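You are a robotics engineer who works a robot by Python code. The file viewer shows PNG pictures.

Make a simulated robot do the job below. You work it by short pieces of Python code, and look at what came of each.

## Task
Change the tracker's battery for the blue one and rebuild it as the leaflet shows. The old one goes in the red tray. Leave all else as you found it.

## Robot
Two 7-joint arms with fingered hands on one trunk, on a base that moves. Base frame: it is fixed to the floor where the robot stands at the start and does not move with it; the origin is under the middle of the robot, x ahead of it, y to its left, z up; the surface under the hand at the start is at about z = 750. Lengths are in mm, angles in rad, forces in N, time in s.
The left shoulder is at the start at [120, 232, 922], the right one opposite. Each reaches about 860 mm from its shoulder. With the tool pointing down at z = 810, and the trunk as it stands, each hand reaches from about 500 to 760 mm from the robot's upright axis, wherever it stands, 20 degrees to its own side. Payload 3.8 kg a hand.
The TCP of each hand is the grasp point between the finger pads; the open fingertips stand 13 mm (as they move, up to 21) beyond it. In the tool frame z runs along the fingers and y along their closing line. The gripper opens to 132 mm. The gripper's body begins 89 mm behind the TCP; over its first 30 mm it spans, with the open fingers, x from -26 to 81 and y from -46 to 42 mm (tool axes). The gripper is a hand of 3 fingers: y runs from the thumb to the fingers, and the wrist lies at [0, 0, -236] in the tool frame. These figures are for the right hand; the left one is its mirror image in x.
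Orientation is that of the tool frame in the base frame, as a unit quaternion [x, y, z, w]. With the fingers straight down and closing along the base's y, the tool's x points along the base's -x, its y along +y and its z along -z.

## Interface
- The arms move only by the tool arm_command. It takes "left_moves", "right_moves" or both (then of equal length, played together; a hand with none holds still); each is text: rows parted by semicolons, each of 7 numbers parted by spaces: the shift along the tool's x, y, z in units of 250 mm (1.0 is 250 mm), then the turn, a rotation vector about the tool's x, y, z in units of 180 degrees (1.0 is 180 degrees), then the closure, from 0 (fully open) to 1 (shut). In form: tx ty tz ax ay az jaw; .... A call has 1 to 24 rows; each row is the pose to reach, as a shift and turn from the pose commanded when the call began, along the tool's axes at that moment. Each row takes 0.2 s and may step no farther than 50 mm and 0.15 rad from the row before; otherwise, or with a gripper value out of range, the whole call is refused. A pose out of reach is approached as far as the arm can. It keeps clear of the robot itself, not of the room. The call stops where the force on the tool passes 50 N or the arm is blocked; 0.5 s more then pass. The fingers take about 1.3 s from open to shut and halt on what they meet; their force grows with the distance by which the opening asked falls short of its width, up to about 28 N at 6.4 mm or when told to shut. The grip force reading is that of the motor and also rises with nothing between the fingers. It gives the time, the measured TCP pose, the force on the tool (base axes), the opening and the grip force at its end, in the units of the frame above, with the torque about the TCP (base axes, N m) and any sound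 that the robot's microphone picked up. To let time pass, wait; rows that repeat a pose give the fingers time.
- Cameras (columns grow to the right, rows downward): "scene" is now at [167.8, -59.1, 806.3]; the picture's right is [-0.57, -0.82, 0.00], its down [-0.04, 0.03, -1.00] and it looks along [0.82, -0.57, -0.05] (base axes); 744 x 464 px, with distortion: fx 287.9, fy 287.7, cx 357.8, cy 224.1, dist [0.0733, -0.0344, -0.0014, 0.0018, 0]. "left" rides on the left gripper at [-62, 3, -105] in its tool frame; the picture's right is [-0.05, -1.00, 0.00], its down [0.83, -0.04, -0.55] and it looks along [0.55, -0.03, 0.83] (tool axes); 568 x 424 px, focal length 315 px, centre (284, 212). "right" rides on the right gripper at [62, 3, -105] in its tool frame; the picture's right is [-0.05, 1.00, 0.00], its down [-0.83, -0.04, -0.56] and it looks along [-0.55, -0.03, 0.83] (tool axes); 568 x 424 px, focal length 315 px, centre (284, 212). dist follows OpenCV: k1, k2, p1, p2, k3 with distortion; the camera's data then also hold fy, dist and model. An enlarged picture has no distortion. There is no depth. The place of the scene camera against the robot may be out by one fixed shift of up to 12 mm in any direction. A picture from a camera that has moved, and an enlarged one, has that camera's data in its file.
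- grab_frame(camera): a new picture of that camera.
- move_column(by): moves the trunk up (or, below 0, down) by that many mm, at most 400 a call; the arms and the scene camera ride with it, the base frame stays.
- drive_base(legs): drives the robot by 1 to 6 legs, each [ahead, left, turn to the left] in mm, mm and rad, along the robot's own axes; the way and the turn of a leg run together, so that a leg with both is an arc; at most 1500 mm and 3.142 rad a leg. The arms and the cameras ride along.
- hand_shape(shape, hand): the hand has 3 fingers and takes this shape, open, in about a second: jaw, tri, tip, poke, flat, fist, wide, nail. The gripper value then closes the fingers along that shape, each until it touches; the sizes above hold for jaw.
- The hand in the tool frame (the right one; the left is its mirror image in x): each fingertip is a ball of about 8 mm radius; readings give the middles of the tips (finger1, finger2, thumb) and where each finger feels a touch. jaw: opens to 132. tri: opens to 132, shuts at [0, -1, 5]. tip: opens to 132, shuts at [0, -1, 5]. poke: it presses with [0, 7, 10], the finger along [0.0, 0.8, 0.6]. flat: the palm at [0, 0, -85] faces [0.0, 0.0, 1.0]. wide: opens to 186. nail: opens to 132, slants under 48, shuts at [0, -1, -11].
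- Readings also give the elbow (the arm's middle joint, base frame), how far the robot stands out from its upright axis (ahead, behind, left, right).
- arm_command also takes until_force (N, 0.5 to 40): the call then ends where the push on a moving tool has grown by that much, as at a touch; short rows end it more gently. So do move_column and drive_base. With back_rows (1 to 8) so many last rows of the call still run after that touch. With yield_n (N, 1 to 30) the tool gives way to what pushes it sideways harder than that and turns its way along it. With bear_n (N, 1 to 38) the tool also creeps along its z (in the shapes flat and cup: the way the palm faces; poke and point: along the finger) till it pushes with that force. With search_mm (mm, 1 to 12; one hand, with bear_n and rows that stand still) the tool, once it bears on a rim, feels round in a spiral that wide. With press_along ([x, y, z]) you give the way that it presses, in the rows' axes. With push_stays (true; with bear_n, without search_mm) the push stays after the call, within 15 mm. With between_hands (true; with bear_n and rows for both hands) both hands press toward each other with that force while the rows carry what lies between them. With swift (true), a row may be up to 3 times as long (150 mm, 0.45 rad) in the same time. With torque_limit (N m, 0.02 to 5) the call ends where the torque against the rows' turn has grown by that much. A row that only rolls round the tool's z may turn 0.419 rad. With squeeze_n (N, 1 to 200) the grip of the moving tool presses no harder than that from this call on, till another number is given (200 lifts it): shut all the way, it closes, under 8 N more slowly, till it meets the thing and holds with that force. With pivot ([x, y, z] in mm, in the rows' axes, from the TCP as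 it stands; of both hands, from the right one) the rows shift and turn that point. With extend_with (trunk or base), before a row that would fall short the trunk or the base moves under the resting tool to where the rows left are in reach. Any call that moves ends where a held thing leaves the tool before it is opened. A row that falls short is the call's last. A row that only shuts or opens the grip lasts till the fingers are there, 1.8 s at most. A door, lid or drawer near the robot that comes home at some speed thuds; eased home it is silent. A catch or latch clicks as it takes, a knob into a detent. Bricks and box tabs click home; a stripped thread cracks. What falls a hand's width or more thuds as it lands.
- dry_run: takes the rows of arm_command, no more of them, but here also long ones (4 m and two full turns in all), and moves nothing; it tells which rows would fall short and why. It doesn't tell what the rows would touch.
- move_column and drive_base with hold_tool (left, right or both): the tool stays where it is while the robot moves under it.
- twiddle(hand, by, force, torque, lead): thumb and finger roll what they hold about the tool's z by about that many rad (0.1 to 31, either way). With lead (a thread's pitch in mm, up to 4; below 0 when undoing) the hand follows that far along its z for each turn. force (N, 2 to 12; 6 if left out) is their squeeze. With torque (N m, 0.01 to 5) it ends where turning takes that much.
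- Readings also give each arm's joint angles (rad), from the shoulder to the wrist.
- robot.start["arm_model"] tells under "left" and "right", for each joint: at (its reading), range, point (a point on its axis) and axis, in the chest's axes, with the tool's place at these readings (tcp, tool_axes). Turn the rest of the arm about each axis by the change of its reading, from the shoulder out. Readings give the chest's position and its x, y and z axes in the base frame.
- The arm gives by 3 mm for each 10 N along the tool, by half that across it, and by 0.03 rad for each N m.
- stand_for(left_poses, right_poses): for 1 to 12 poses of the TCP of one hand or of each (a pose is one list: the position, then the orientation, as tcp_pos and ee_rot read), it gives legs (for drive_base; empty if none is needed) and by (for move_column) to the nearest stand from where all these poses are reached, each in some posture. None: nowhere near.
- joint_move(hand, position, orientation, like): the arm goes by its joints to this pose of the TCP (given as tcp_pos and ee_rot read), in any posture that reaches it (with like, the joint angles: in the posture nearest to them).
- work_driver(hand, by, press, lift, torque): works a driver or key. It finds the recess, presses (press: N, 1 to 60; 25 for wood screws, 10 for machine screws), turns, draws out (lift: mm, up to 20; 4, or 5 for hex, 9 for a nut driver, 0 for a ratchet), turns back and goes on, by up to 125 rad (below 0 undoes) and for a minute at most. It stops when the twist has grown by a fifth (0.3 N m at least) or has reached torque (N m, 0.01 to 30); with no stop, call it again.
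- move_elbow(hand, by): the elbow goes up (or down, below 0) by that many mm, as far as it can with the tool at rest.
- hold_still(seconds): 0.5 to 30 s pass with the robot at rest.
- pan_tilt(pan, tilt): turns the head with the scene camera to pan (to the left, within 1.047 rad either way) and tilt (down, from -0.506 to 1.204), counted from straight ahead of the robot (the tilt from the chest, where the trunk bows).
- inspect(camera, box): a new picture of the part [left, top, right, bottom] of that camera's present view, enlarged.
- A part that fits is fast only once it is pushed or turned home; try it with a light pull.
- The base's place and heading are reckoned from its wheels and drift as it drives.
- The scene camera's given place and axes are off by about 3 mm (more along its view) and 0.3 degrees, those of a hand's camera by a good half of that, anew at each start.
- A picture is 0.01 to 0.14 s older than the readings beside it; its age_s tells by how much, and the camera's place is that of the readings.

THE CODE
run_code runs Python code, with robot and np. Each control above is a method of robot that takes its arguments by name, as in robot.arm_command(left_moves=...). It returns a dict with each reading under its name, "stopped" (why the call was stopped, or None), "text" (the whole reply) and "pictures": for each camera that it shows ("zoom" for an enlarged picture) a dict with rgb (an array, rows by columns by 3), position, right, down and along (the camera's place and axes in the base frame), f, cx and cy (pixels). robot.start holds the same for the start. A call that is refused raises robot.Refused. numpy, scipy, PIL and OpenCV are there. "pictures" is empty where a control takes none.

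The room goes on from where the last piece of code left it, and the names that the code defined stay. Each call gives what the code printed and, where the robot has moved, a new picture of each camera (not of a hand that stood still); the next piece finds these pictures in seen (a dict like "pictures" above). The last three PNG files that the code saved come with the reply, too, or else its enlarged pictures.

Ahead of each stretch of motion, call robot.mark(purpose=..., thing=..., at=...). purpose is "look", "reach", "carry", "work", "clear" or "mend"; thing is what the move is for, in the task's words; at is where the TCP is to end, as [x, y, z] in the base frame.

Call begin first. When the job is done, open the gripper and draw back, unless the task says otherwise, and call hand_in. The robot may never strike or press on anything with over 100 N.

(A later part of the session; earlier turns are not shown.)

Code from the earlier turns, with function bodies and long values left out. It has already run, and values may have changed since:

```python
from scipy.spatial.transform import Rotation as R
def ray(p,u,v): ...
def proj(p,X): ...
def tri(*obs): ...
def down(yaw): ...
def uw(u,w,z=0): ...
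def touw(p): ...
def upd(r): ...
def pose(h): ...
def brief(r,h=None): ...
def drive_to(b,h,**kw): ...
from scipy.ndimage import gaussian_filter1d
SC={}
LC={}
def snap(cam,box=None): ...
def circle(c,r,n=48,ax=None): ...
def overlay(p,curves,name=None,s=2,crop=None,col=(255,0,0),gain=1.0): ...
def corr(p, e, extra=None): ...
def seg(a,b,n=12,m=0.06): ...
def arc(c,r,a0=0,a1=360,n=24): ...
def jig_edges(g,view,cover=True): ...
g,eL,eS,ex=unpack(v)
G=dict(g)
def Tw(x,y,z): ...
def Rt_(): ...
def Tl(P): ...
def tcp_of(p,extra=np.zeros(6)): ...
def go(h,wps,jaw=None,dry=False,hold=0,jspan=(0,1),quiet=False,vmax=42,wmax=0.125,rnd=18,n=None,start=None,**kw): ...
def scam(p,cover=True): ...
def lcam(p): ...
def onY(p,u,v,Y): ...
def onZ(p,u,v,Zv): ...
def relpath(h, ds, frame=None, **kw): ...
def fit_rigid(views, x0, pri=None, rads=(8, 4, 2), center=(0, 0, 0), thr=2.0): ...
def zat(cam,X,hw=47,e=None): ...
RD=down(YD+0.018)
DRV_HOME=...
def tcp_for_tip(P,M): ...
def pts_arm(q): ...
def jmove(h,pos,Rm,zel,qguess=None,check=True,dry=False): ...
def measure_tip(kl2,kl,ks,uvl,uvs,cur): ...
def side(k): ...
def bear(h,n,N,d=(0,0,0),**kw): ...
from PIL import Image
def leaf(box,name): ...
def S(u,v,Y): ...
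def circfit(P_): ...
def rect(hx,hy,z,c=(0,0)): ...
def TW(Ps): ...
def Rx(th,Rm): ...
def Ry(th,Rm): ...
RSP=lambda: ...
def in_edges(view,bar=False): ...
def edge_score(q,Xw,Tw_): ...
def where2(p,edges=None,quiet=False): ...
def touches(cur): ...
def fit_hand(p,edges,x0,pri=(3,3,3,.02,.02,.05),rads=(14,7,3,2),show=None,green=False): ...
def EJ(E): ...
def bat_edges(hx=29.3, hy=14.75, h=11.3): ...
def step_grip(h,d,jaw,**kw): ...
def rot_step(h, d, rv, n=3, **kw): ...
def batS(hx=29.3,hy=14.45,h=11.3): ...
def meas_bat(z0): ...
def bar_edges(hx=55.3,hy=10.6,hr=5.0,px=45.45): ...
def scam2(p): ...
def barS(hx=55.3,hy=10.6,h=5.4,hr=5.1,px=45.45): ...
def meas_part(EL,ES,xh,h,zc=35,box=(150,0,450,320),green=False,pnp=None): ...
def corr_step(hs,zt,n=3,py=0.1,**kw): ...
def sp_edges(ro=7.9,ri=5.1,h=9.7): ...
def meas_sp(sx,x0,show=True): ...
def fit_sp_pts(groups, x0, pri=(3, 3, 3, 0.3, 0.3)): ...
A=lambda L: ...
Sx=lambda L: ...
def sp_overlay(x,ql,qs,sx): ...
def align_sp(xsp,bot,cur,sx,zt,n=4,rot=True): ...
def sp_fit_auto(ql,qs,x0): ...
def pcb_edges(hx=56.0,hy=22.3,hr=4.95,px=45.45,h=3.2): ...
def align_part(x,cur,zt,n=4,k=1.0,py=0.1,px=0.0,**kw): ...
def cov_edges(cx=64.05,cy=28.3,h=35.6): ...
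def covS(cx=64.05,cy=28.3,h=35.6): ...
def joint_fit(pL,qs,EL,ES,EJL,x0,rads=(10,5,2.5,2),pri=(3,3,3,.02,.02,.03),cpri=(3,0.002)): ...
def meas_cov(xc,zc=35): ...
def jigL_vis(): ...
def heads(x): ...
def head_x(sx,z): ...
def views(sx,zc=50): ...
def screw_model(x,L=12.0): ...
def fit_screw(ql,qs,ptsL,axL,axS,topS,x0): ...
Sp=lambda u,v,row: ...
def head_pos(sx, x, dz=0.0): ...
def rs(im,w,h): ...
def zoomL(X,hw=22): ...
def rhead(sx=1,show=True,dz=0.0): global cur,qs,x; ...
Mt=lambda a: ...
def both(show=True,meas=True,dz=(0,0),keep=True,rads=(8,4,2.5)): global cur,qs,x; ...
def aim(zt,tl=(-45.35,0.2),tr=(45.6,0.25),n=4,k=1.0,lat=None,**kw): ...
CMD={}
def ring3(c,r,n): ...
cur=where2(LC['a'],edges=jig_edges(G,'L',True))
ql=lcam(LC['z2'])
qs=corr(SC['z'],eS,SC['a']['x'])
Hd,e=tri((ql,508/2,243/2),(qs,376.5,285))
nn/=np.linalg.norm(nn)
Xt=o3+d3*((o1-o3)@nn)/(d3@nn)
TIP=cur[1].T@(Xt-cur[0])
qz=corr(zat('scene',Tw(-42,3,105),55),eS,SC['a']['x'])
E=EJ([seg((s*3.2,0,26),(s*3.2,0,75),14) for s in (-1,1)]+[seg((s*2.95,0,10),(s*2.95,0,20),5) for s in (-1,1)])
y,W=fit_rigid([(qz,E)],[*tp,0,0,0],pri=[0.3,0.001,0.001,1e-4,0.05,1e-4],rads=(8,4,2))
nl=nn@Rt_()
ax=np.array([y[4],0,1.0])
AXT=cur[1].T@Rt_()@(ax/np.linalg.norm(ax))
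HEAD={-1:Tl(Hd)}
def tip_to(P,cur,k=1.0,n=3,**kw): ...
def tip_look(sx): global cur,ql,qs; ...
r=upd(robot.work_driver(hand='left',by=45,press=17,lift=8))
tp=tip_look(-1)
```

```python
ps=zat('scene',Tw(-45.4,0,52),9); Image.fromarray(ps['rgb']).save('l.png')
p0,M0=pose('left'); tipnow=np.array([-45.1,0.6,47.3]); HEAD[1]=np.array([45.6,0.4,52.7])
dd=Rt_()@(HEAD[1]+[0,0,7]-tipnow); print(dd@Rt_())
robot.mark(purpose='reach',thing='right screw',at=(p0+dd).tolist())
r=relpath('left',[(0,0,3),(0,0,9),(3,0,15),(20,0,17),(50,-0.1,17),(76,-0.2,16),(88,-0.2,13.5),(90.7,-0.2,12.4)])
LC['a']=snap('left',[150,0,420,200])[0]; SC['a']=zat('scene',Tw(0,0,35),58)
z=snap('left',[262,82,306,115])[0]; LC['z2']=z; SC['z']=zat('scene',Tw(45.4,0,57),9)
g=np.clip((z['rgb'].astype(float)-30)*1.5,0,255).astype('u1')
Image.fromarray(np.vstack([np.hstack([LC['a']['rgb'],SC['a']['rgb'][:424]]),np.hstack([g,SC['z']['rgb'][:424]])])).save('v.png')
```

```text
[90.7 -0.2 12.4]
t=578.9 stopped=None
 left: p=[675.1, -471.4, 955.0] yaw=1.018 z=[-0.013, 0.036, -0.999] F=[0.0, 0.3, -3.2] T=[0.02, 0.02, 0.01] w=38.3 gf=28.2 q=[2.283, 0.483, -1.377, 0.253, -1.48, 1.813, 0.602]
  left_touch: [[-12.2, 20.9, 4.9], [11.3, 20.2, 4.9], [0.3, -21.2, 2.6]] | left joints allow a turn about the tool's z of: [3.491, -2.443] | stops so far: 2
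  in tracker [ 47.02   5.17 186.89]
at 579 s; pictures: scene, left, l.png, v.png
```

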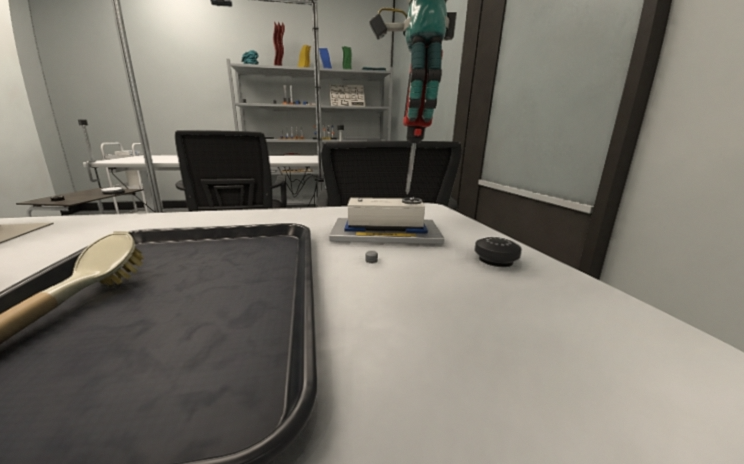

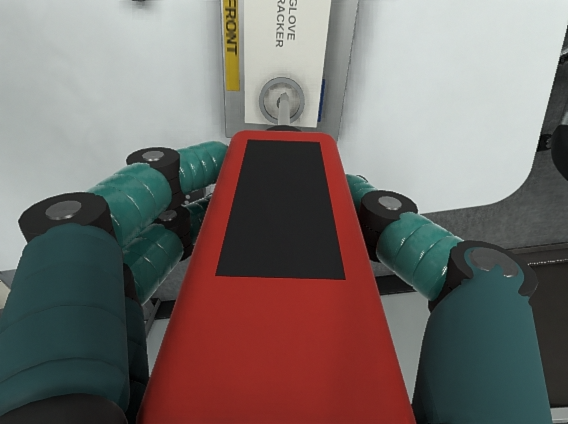

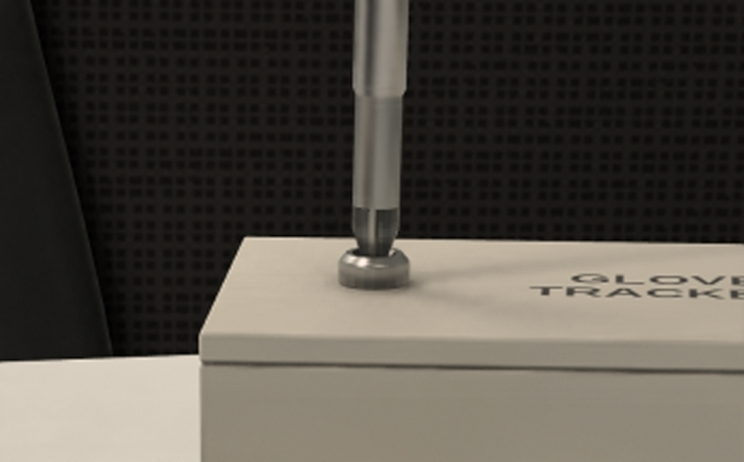

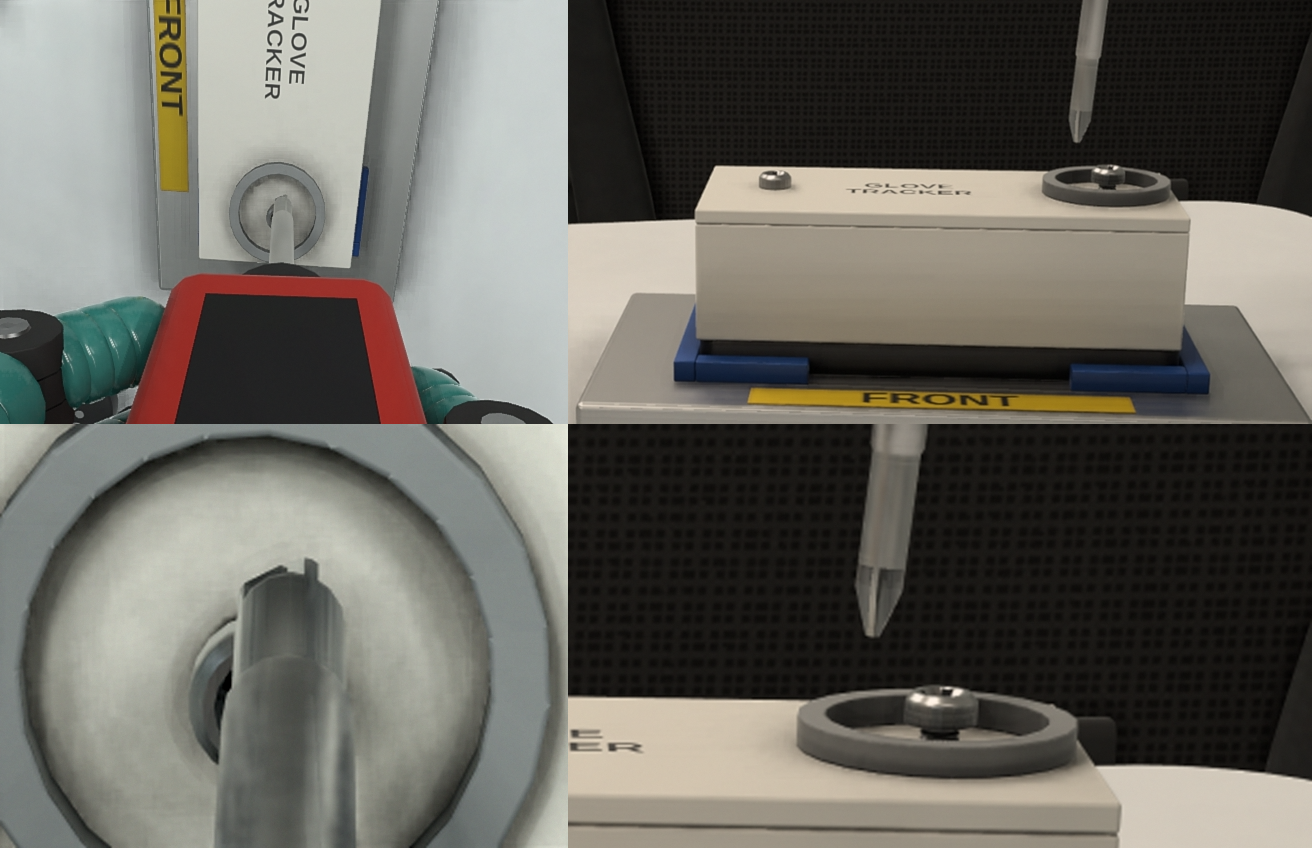

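```python
cur=where2(LC['a'],edges=jig_edges(G,'L',True)); scam(SC['a']); LC['z2']['x']=LC['a']['x']; ql=lcam(LC['z2']); qs=corr(SC['z'],eS,SC['a']['x'])
def drv_fit(tp0,ax0,cur,ql):
    qz=corr(zat('scene',Tw(*(np.array(tp0)+np.array(ax0)*42)),55),eS,SC['a']['x'])
    ES=EJ([seg((s*3.2,0,26),(s*3.2,0,75),14) for s in (-1,1)]+[seg((s*2.95,0,10),(s*2.95,0,20),5) for s in (-1,1)])
    z=snap('left',[254,85,314,130])[0]; z['x']=LC['a']['x']; q3=lcam(z)
    EL=EJ([seg((0,s*3.2,26),(0,s*3.2,70),12) for s in (-1,1)]+[seg((0,s*2.95,10),(0,s*2.95,20),5) for s in (-1,1)])
    y,W=fit_rigid([(qz,ES),(q3,EL)],[*tp0,-ax0[1],ax0[0],0],pri=[1,1,0.001,0.03,0.05,1e-4],rads=(10,5,3,2))
    cs=[W(np.array([[0,0,0],[0,0,90.]]))]
    Image.fromarray(np.hstack([overlay(q3,cs+[W(np.array([[0,s*3.2,24],[0,s*3.2,90.]])) for s in (-1,1)],None,s=1),overlay(qz,cs,None,s=1)[19:443]])).save('l.png')
    return y[:3],R.from_rotvec(y[3:]).apply([0,0,1.])
o1,d1=ray(ql,285.5,400); _,d2=ray(ql,290,200); nn=np.cross(d1,d2); nn/=np.linalg.norm(nn)
o3,d3=ray(qs,873-568,637-424); Xt=o3+d3*((o1-o3)@nn)/(d3@nn); print('tip',Tl(Xt).round(2))
tp,ax=drv_fit(Tl(Xt),[0.075,0.0,1],cur,ql); print(tp.round(2),ax.round(4))
print('head by scene',onY(qs,942-568,691-424,0.4).round(2))
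TIP=cur[1].T@(Tw(*tp)-cur[0]); AXT=cur[1].T@Rt_()@ax; print(TIP.round(2),AXT.round(3),(TIP+AXT*130).round(2))
```

```text
PnP tcp [ 45.19   4.13 189.15] rot [-0.0316, 0.0209, 0.0035] | cam-read [ 46.74   3.56 187.52] | read [ 47.02   5.17 186.89] | n 66 score 56 rms 0.65
scene fit [ 0.32  0.32 -0.2 ] 155 1.0
tip [37.12  1.45 59.18]
fit [37.11, 1.63, 59.18] [0.0086, 0.0796, -0.0] n [38, 13] rms 0.93
[37.11  1.63 59.18] [ 0.08 -0.01  1.  ]
head by scene [45.87  0.4  52.69]
[ -5.37  -1.63 130.13] [ 0.06  0.04 -1.  ] [2.24 3.62 0.46]
at 579 s; pictures: l.png
```

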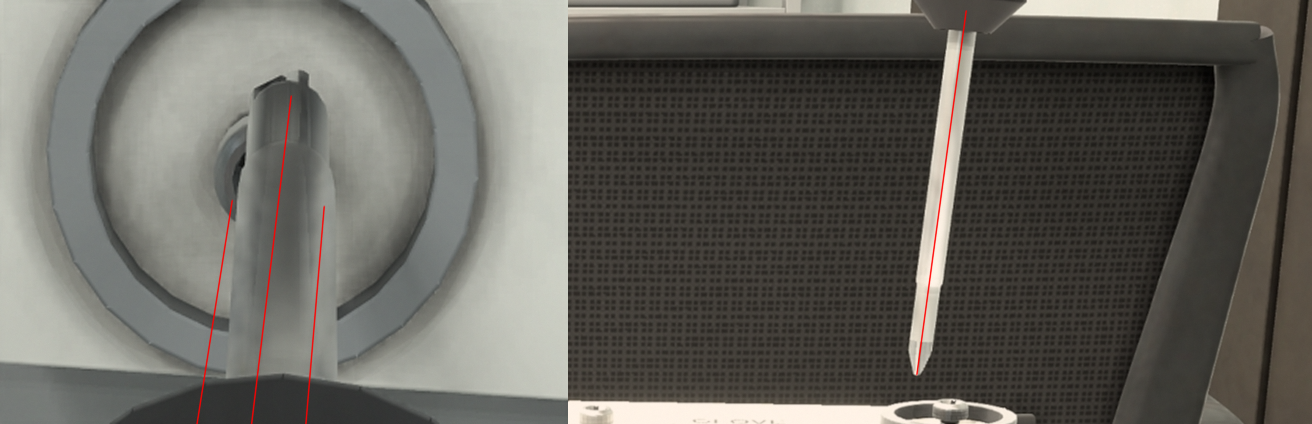

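```python
z=snap('left',[254,85,314,130])[0]; z['x']=LC['a']['x']; q3=lcam(z)
g=z['rgb'].astype(float).mean(2)
for yy in (110,130,200,250,300,340): 
    pr_=np.abs(np.gradient(gaussian_filter1d(g[yy-2:yy+3].mean(0),1.0))); a=215+np.argmax(pr_[215:262]); b=315+np.argmax(pr_[315:350]); print(yy,a,b,(a+b)/2)
o1,d1=ray(q3,283.5,345); _,d2=ray(q3,289,110); nn=np.cross(d1,d2); nn/=np.linalg.norm(nn); nl=nn@Rt_()
ax=np.array([0.0796,0,1.0]); ax[1]=-(nl[0]*ax[0]+nl[2])/nl[1]; ax/=np.linalg.norm(ax)
Xt=o3+d3*((o1-o3)@nn)/(d3@nn); print(Tl(Xt).round(2),ax.round(4))
TIP=cur[1].T@(Xt-cur[0]); AXT=cur[1].T@Rt_()@ax; print(TIP.round(2),AXT.round(3),(TIP+AXT*130).round(2))
print('ring',onZ(q3,262.5,140,50).round(2),'head left edge',onZ(q3,213.5,168,51).round(2))
```

```text
110 249 326 287.5
130 247 317 282.0
200 237 335 286.0
250 250 315 282.5
300 230 349 289.5
340 261 337 299.0
[37.12  1.48 59.17] [0.08 0.02 1.  ]
[ -5.36  -1.49 130.14] [ 0.06  0.01 -1.  ] [ 2.25 -0.24  0.37]
ring [42.65 -0.58 50.  ] head left edge [44.8  -4.34 51.  ]
at 579 s; pictures: 1245_zoom.png
```

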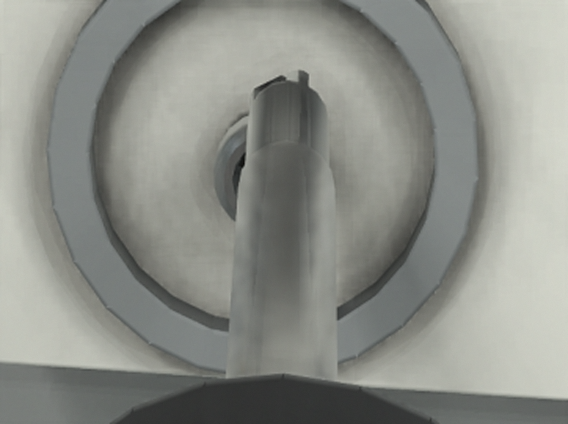

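```python
HEAD[1]=np.array([45.87,0.15,52.7])
robot.mark(purpose='reach',thing='right screw',at=tcp_for_tip(Tw(*(HEAD[1]+[0,0,4])),cur[1]).tolist())
r=tip_to(HEAD[1]+[0,0,4],cur,k=0.9,n=4)
tp=tip_look(1)
```

```text
d [-0.54 -3.93 -2.2 ] rv [ 0.02 -0.07  0.  ]
t=580.2 stopped=None
 left: p=[671.2, -469.0, 953.9] yaw=1.020 z=[-0.037, -0.037, -0.999] F=[-1.3, 0.1, -3.7] T=[0.02, 0.01, 0.01] w=38.3 gf=28.3 q=[2.232, 0.679, -1.325, 0.635, -1.436, 1.744, 0.799]
  left_touch: [[-12.0, 20.3, 5.1], [10.5, 21.5, 4.3], [-0.5, -20.9, 2.7]] | left joints allow a turn about the tool's z of: [3.665, -2.094] | stops so far: 2
  in tracker [ 47.05   0.59 185.79] F [ 0.6 -1.2 -3.7]
PnP tcp [ 45.75  -0.18 186.63] rot [-0.013, -0.0495, 0.0077] | cam-read [ 47.33  -0.05 185.79] | read [ 47.05   0.59 185.79] | n 49 score 38 rms 0.77
scene fit [ 0.18  0.35 -0.36] 154 1.0
tip by PnP [46.83 -0.4  56.38] axis [0.01 0.   1.  ]
at 580 s; pictures: scene, left, v.png
```

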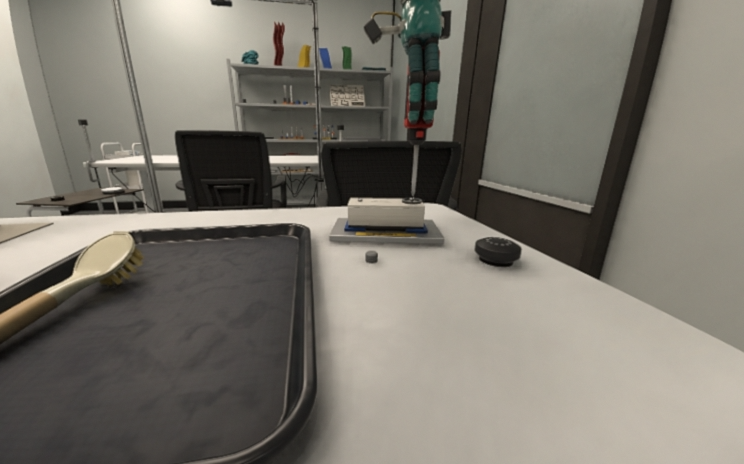

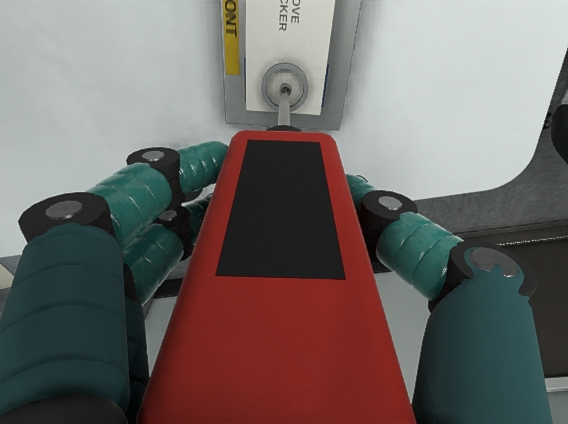

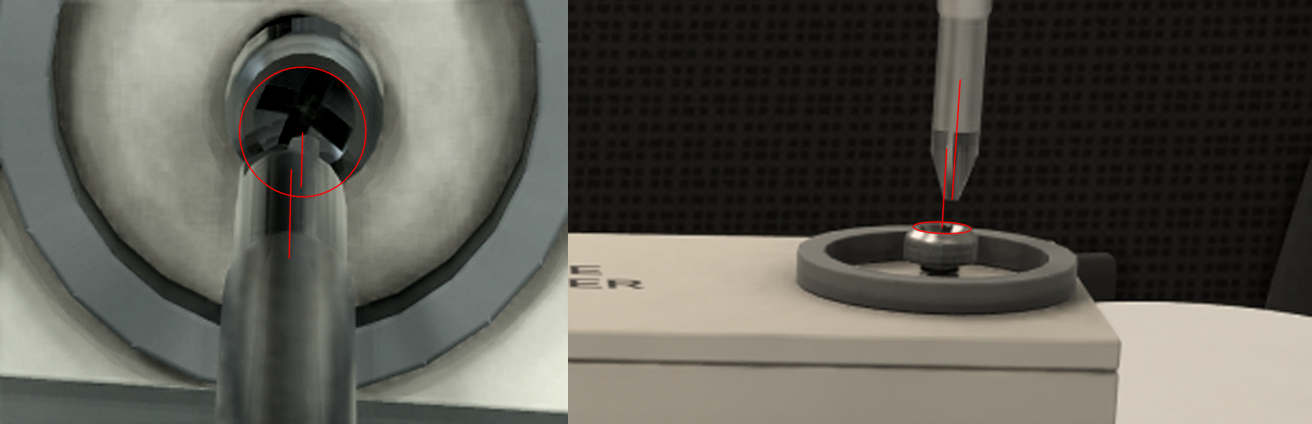

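```python
r=relpath('left',[(-1.0,0.6,0.3)])
robot.mark(purpose='work',thing='right screw',at=(pose('left')[0]+[0,0,-9]).tolist())
r=upd(robot.work_driver(hand='left',by=45,press=17,lift=8)); CMD['left']=None; brief(r,'left')
tp=tip_look(1)
```

```text
t=580.9 stopped=None
 left: p=[672.3, -468.8, 954.2] yaw=1.020 z=[-0.037, -0.037, -0.999] F=[1.1, 0.0, -3.8] T=[0.01, 0.01, 0.0] w=38.3 gf=28.2 q=[2.232, 0.679, -1.325, 0.632, -1.436, 1.745, 0.796]
  left_touch: [[-11.7, 21.0, 5.3], [11.7, 21.7, 4.6], [0.1, -21.4, 2.8]] | left joints allow a turn about the tool's z of: [3.665, -2.094] | stops so far: 2
  in tracker [ 46.3    1.42 186.09]
t=612.6 stopped=the bit climbs out: the screw is home, or wants a harder push
 left: p=[676.5, -466.2, 943.1] yaw=1.024 z=[-0.056, -0.059, -0.997] F=[0.2, 0.2, -2.5] T=[0.02, -0.04, -0.03] w=38.9 gf=28.1 q=[2.201, 0.714, -1.307, 0.674, -1.424, 1.716, 0.805]
  left_touch: [[-12.7, 22.1, 5.0], [11.7, 19.8, 5.2], [-0.4, -21.1, 2.9]] | stops so far: 2 | turned: 0.0 | stopped: the bit climbs out: the screw is home, or wants a harder push
PnP tcp [ 40.42   3.61 175.18] rot [-0.0237, -0.0792, 0.0113] | cam-read [ 41.33   3.93 174.36] | read [ 41.87   3.61 174.99] | n 56 score 46 rms 0.67
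scene fit [ 0.03  0.42 -0.29] 157 0.87
tip by PnP [45.37  2.01 45.03] axis [-0.02  0.01  1.  ]
at 613 s; pictures: scene, left, v.png
```

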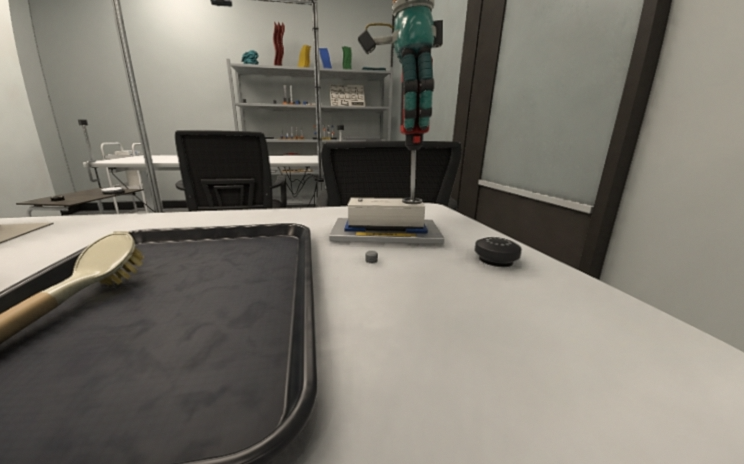

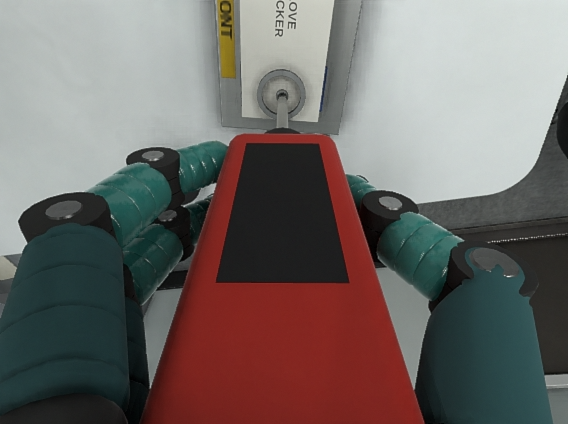

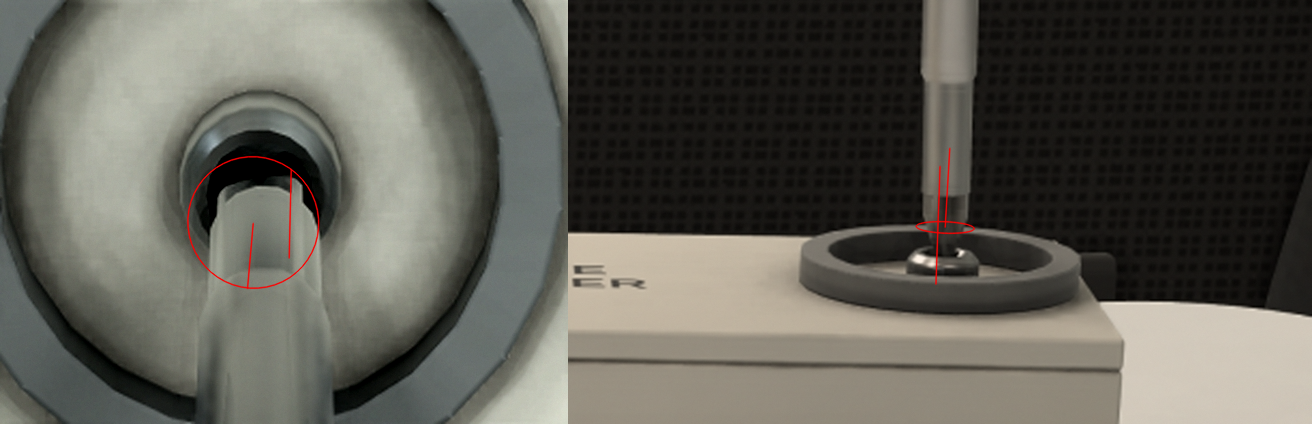

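```python
robot.mark(purpose='clear',thing='right screw',at=(pose('left')[0]+[0,0,12]).tolist())
r=relpath('left',[(0,0,2),(0,0,5),(0,0,9),(0,0,13)])
SC['a']=zat('scene',Tw(0,0,35),58); a=zat('scene',Tw(45.4,0,52),9); b=zat('scene',Tw(-45.4,0,52),9)
Image.fromarray(np.vstack([np.hstack([SC['a']['rgb'],a['rgb']]),np.hstack([b['rgb'],np.zeros_like(b['rgb'])])])).save('v.png')
```

```text
t=613.8 stopped=None
 left: p=[676.2, -464.5, 956.2] yaw=1.024 z=[-0.056, -0.059, -0.997] F=[0.1, 0.4, -3.0] T=[-0.03, -0.02, 0.0] w=38.9 gf=27.9 q=[2.222, 0.71, -1.306, 0.654, -1.422, 1.738, 0.796]
  left_touch: [[-11.9, 20.6, 4.9], [11.3, 19.9, 4.9], [-0.1, -20.8, 3.2]] | left joints allow a turn about the tool's z of: [3.665, -2.094] | stops so far: 2
  in tracker [ 40.58   2.46 188.09]
at 614 s; pictures: scene, left, v.png
```

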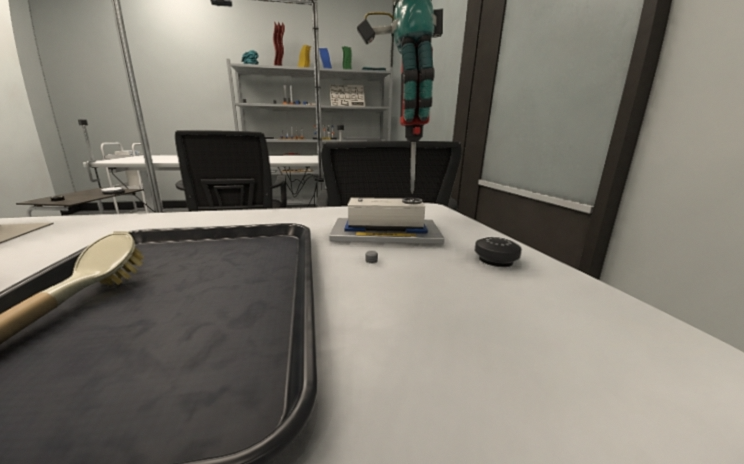

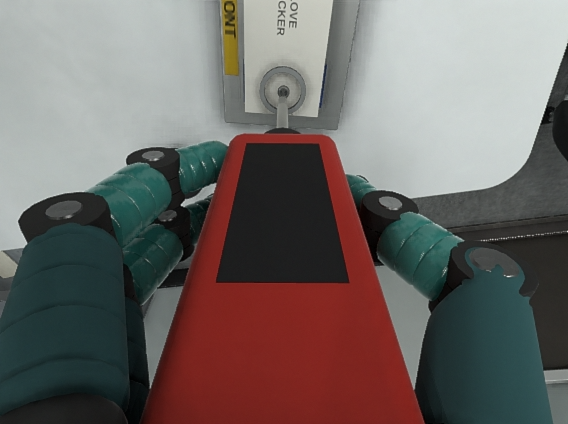

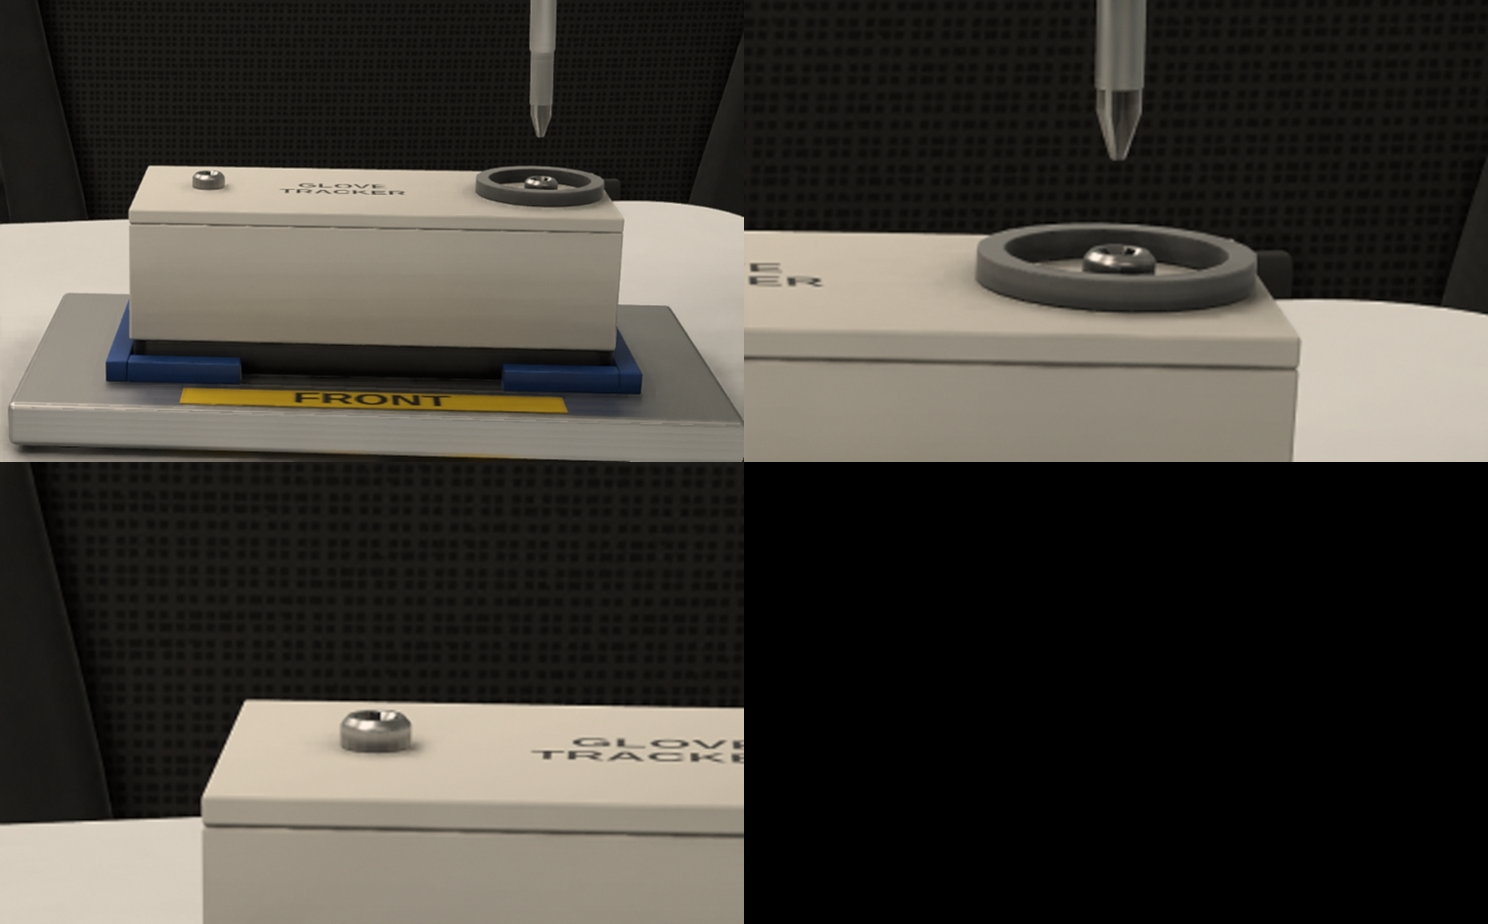

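```python
LC['a']=snap('left',[150,0,420,200])[0]; cur=where2(LC['a'],edges=jig_edges(G,'L',True)); scam(SC['a'])
qa=corr(a,eS,SC['a']['x']); qb=corr(b,eS,SC['a']['x'])
for q,sx in ((qb,-1),(qa,1)):
    E=EJ([arc((0,0,4.0),3.55,40,140,n=8),seg((4.5,0,1.5),(4.5,0,2.5),3),seg((-4.5,0,1.5),(-4.5,0,2.5),3)])
    y,W=fit_rigid([(q,E)],[sx*45.45,0.3,45.7,0,0,0],pri=[1,0.001,1,1e-4,1e-4,1e-4],rads=(6,4,3))
z=snap('left',[254,80,314,125])[0]; z['x']=LC['a']['x']; q3=lcam(z)
g=np.clip((z['rgb'].astype(float)-60)*1.8,0,255).astype('u1'); Image.fromarray(g).resize((1136,848),Image.BICUBIC).save('l.png')
qz=corr(zat('scene',Tw(46,1,102),55),eS,SC['a']['x']); tp=onY(qa,1118-744,160,0); print(tp)
E=EJ([seg((s*3.2,0,26),(s*3.2,0,75),14) for s in (-1,1)]+[seg((s*2.95,0,10),(s*2.95,0,20),5) for s in (-1,1)])
yz,W=fit_rigid([(qz,E)],[*tp,0,-0.02,0],pri=[0.3,0.001,0.001,1e-4,0.05,1e-4],rads=(8,4,2))
overlay(qz,[W(np.array([[0,0,0],[0,0,90.]]))],'v.png',s=1)
```

```text
PnP tcp [ 39.31   2.69 188.18] rot [-0.0226, -0.0786, 0.011] | cam-read [ 39.97   3.06 188.73] | read [ 40.58   2.46 188.09] | n 55 score 42 rms 0.77
scene fit [ 0.04  0.38 -0.18] 158 0.86
fit [-45.0, 0.3, 45.49] [-0.0, -0.0, -0.0] n [14] rms 0.67
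fit [45.87, 0.3, 45.49] [0.0, 0.0, 0.0] n [14] rms 0.53
[44.95  0.   60.95]
fit [44.9, -0.0, 60.95] [0.0, -0.0297, -0.0] n [38] rms 1.0
at 614 s; pictures: l.png, v.png
```

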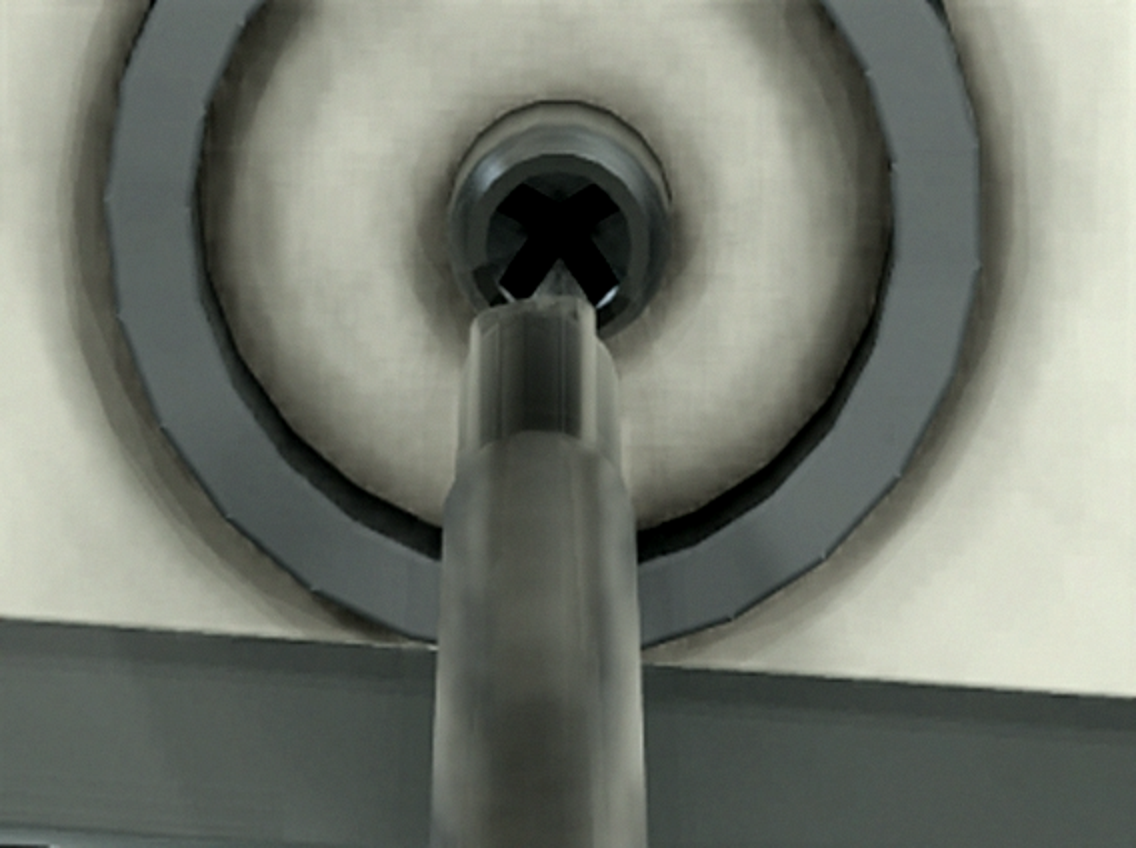

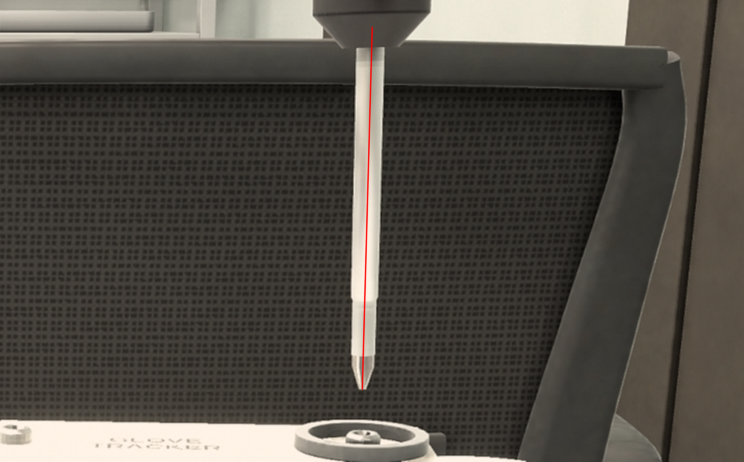

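```python
o1,d1=ray(q3,269.75,420); _,d2=ray(q3,269.9,200); nn=np.cross(d1,d2); nn/=np.linalg.norm(nn); nl=nn@Rt_()
o3,d3=ray(qa,1118-744,160); Xt=o3+d3*((o1-o3)@nn)/(d3@nn)
ax=np.array([yz[4],0,1.0]); ax[1]=-(nl[0]*ax[0]+nl[2])/nl[1]; ax/=np.linalg.norm(ax); print(Tl(Xt).round(2),ax.round(4))
TIP=cur[1].T@(Xt-cur[0]); AXT=cur[1].T@Rt_()@ax; print(TIP.round(2),AXT.round(4),(TIP+AXT*128).round(2))
def plumb(M):   # the hand's pose near M that stands the driver upright
    a=M@AXT; return R.from_rotvec(np.cross(a,[0,0,1.])).as_matrix()@M
p0,M0=CMD['left'] or pose('left')
Pt=uw(205,605,1005)
robot.mark(purpose='carry',thing='power driver',at=uw(864,557,898).tolist())
r=go('left',[(p0+[0,0,38]+0.08*(Pt-p0),M0),(p0+[0,0,49]+0.5*np.r_[(Pt-p0)[:2],0],plumb(down(1.03))),(Pt,plumb(down(1.03)))])
r=drive_to(DRV_HOME['base'][:2],DRV_HOME['base'][2]); CMD={}; brief(r)
r=upd(robot.pan_tilt(pan=0.78,tilt=0.2)); print(touw(pose('left')[0]))
```

```text
[44.93 -0.12 60.98] [-0.03  0.02  1.  ]
[ -4.41  -0.06 127.28] [ 0.05 -0.   -1.  ] [ 1.87 -0.35 -0.57]
t=617.3 stopped=None
 left: p=[639.0, 6.0, 1005.4] yaw=1.031 z=[-0.026, -0.043, -0.999] F=[1.0, -0.1, -3.3] T=[0.0, -0.01, -0.02] w=39.1 gf=27.6 q=[2.14, 2.297, -1.171, 2.183, -1.021, 1.829, 0.819]
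  left_touch: [[-12.6, 21.2, 5.1], [10.7, 20.0, 5.6], [0.3, -21.3, 2.7]] | left joints allow a turn about the tool's z of: [3.84, -2.269] | stops so far: 2
  err [0.24 0.44 0.4 ] [0.0006, 0.0032, 0.001] in tracker [-339.05 -277.96  237.29] tips [[-11.9, 26.1, 5.4], [11.5, 25.4, 5.1], [-0.1, -27.5, 2.9]] chest z 1048.3
leg [-71.98 196.75] 0.405
at [184.6, 156.9, -0.477] wanted [188.3, 160.3] -0.473
t=619.8 stopped=None
 left: p=[644.8, 398.7, 1005.2] yaw=1.434 z=[-0.006, -0.048, -0.999] F=[-0.3, 0.6, -3.0] T=[0.0, 0.04, 0.03] w=38.7 gf=28.2 q=[2.14, 2.293, -1.169, 2.183, -1.021, 1.827, 0.82]
 right: p=[455.6, -271.2, 960.9] yaw=2.302 z=[0.477, 0.428, -0.768] F=[-0.5, 0.8, -0.8] T=[0.01, 0.02, 0.0] w=109.8 gf=0.1 q=[2.354, 2.016, -1.712, 2.164, -0.867, 1.011, -0.724]
  left_touch: [[-11.1, 21.1, 5.6], [11.0, 20.0, 5.2], [0.3, -21.5, 2.8]] | stops so far: 2
[ 581.93  488.23 1006.7 ]
at 621 s; pictures: scene, right, left
```

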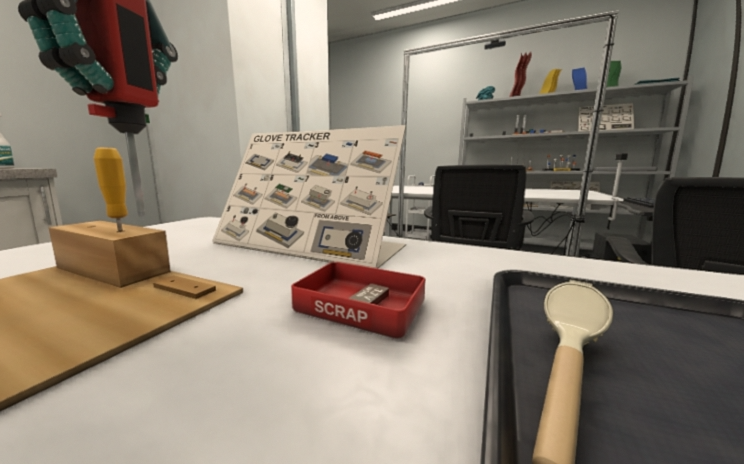

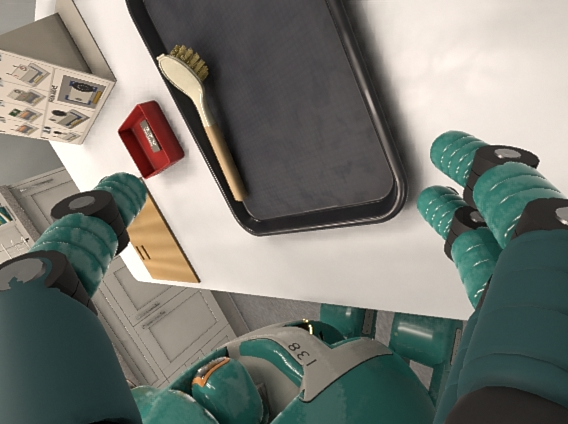

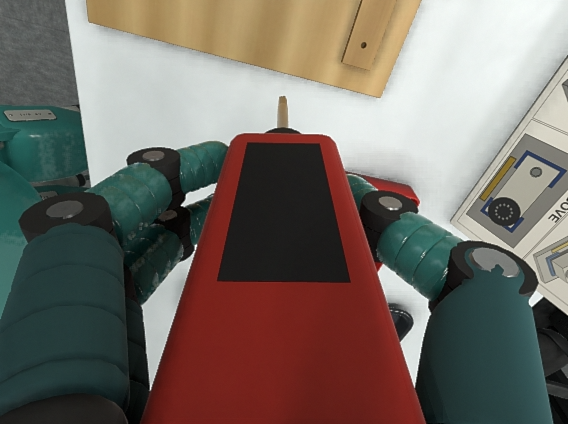

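```python
p,_=snap('left'); q=corr(p,eL); o_,d_=ray(q,363.7,45); h1=touw(o_+d_*(770-o_[2])/d_[2]); print(h1)
dr=h1[:2]-[615.3,558.9]; hole=np.r_[np.array([864.8,557.8])+dr]; print(hole)
MD=plumb(RD); Pg=uw(hole[0],hole[1],852)-MD@TIP; print(touw(Pg))
wps=[(uw(758,458,1002),plumb(down(1.33))),(uw(860,478,996),MD),(Pg+[0,0,8],MD),(Pg,MD)]
r=go('left',wps,rnd=10)
z=snap('left',[244,70,324,130])[0]; ps=zat('scene',uw(hole[0],hole[1],845),25)
Image.fromarray(np.hstack([z['rgb'],ps['rgb'][:424]])).save('v.png')
```

```text
[614.56 559.02 770.  ]
[864.06 557.92]
[865.89 557.54 979.34]
t=623.7 stopped=None
 left: p=[797.7, 648.8, 978.6] yaw=1.273 z=[-0.012, -0.051, -0.999] F=[0.0, 1.2, -2.9] T=[-0.05, -0.01, -0.05] w=38.6 gf=28.1 q=[1.847, 2.129, -1.354, 1.068, -1.26, 1.772, -0.396]
  left_touch: [[-12.5, 21.0, 4.5], [10.5, 19.2, 4.9], [-0.1, -21.0, 2.7]] | left joints allow a turn about the tool's z of: [2.618, -3.316] | stops so far: 2
  err [-2.62  0.65 -0.74] [-0.0036, -0.0003, 0.0018] in tracker [-968.52 -483.25  210.49] tips [[-11.9, 26.1, 5.4], [11.5, 25.4, 5.1], [-0.1, -27.5, 2.9]] chest z 1049.7
at 624 s; pictures: scene, left, v.png
```

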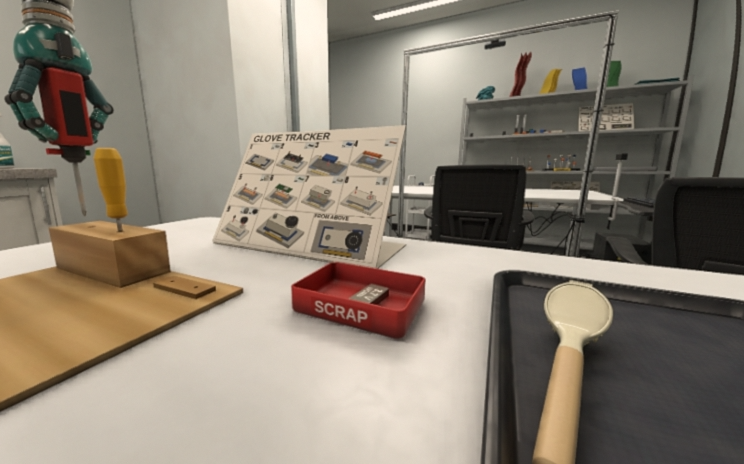

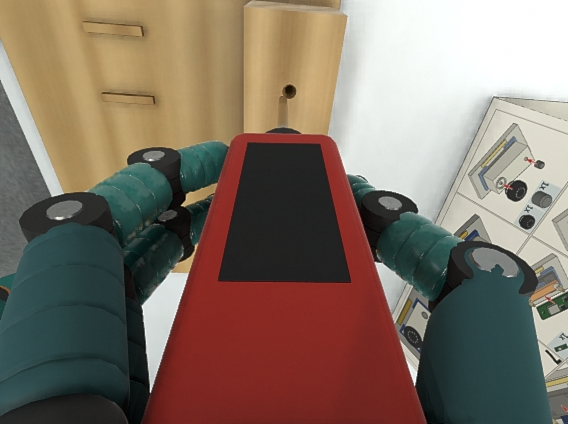

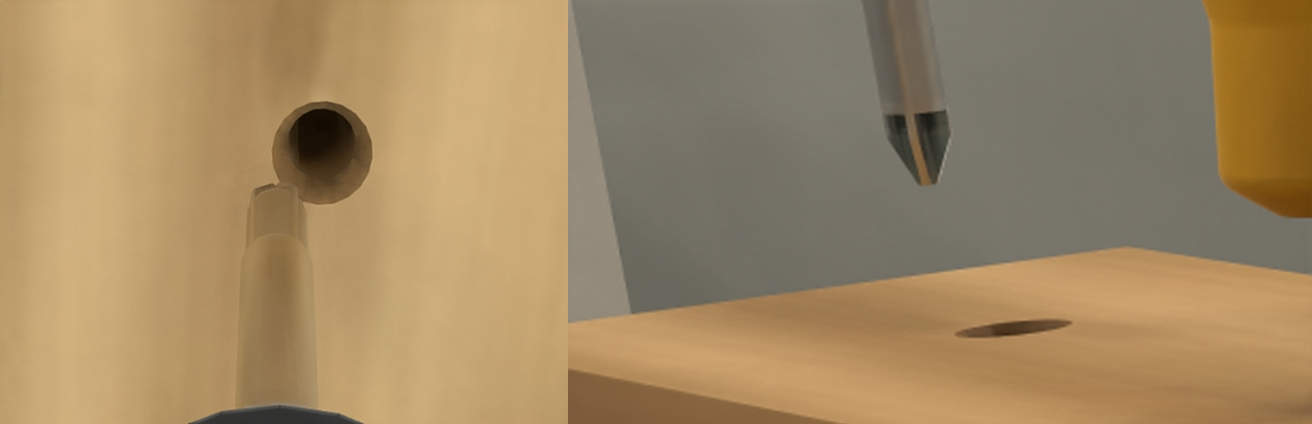

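```python
ql=corr(z,eL); qs=corr(ps,eS); p0,M0=tcp_of(z); Xt=p0+M0@TIP
print('tip proj',proj(ql,Xt),proj(qs,Xt),touw(Xt))
# take the scene camera's fixed shift out with the tip, then place the hole
o3,d3=ray(qs,362,184); sh=(Xt-o3)-d3*((Xt-o3)@d3); print('scene shift',sh.round(2))
qs2=dict(qs); qs2['position']=qs['position']+sh
Hh,e=tri((ql,322,152),(qs2,446,328.5)); print('hole',touw(Hh).round(2),np.round(e,2),'offset',(touw(Hh)-touw(Xt)).round(2))
```

```text
tip proj [273.45 194.22] [348.86 180.96] [863.39 555.41 851.06]
scene shift [-0.82  0.77  0.5 ]
hole [862.49 560.7  832.22] [0.01 0.01] offset [ -0.9    5.29 -18.84]
at 624 s; pictures: none, as the robot has not moved
```

```python
c=CMD['left'][0]; sft=uw(-0.9,4.7,0)
r=go('left',[(c+sft+[0,0,-12],MD),(c+sft+[0,0,-26],MD)],n=4,rnd=3,until_force=4)
z=snap('left',[244,70,324,130])[0]; ps=zat('scene',uw(862.5,560.7,840),25)
Image.fromarray(np.hstack([z['rgb'],ps['rgb'][:424]])).save('v.png'); print(touw(pose('left')[0]))
```

```text
t=625.3 stopped=None
 left: p=[803.3, 647.6, 952.0] yaw=1.270 z=[-0.01, -0.05, -0.999] F=[-0.5, -0.6, -2.6] T=[-0.03, 0.02, 0.01] w=38.6 gf=28.1 q=[1.822, 2.129, -1.429, 1.098, -1.206, 1.682, -0.396]
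  left_touch: [[-11.8, 21.1, 5.4], [10.9, 19.6, 4.5], [-1.0, -20.5, 2.8]] | left joints allow a turn about the tool's z of: [2.618, -3.316] | stops so far: 2
  err [-1.21  1.77 -1.34] [-0.0024, -0.002, -0.0009] in tracker [-970.46 -477.86  183.89] tips [[-11.9, 26.1, 5.4], [11.5, 25.4, 5.1], [-0.1, -27.5, 2.9]] chest z 1049.7
[866.3  560.54 952.  ]
at 625 s; pictures: scene, left, v.png
```

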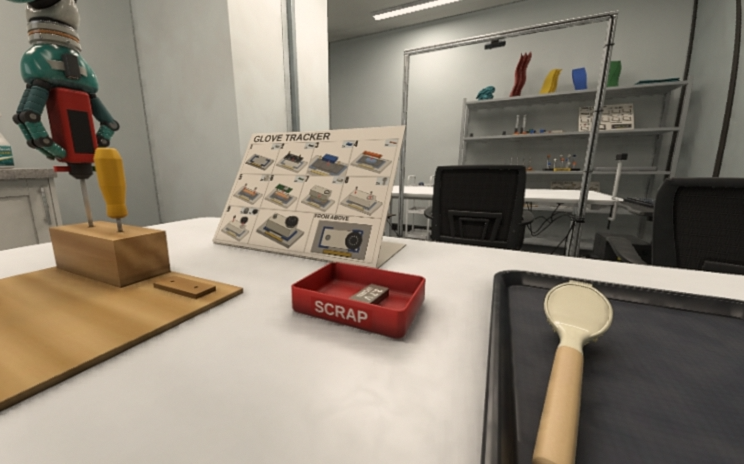

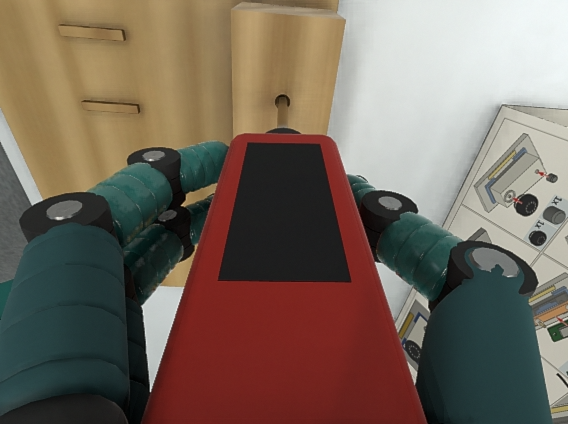

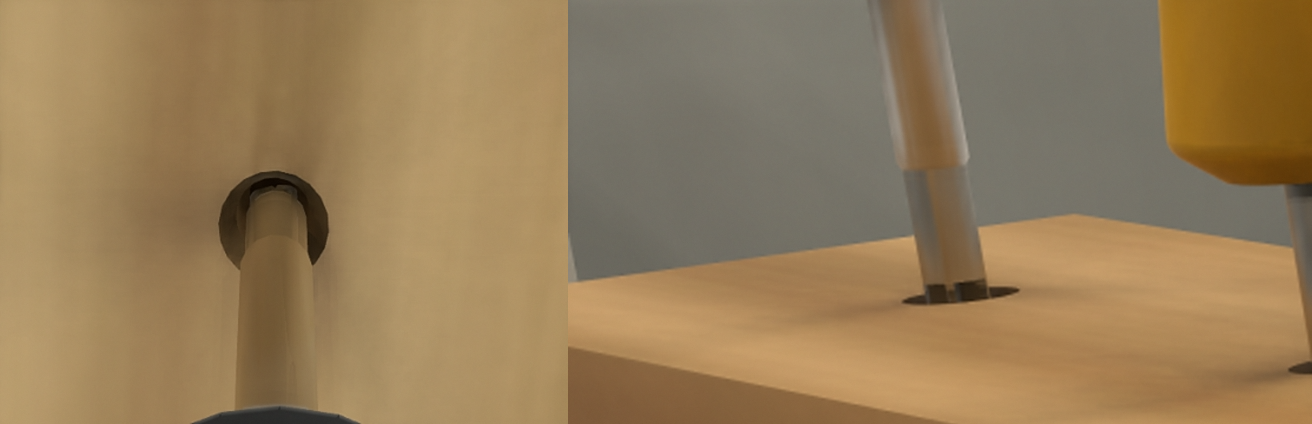

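```python
c=CMD['left'][0]
r=go('left',[(c+uw(-0.8,-0.4,-60),MD)],n=12,until_force=5)
print(touw(pose('left')[0]))
```

```text
t=626.5 stopped=stopped in row 3 (left hand): the force on the tool changed by as much as was asked; the commanded pose now lies on the row's line, as far along as the tool got
 left: p=[802.4, 646.0, 950.0] yaw=1.271 z=[-0.012, -0.051, -0.999] F=[0.0, 0.1, -2.4] T=[0.04, 0.01, 0.03] w=38.6 gf=28.6 q=[1.815, 2.133, -1.435, 1.107, -1.199, 1.669, -0.394]
  left_touch: [[-11.6, 20.7, 5.1], [10.8, 20.3, 4.9], [0.3, -21.7, 2.3]] | left joints allow a turn about the tool's z of: [2.618, -3.316] | stops so far: 2 | stopped in row 3 (left hand): the force on the tool changed by as much as was asked; the commanded pose now lies on the row's line, as far along as the tool got
  err [-1.48  0.81 56.66] [-0.0036, -0.0003, 0.0002] in tracker [-968.63 -477.78  181.89] tips [[-11.9, 26.1, 5.4], [11.5, 25.4, 5.1], [-0.1, -27.5, 2.9]] chest z 1049.6
[864.5  560.19 950.  ]
at 626 s; pictures: scene
```

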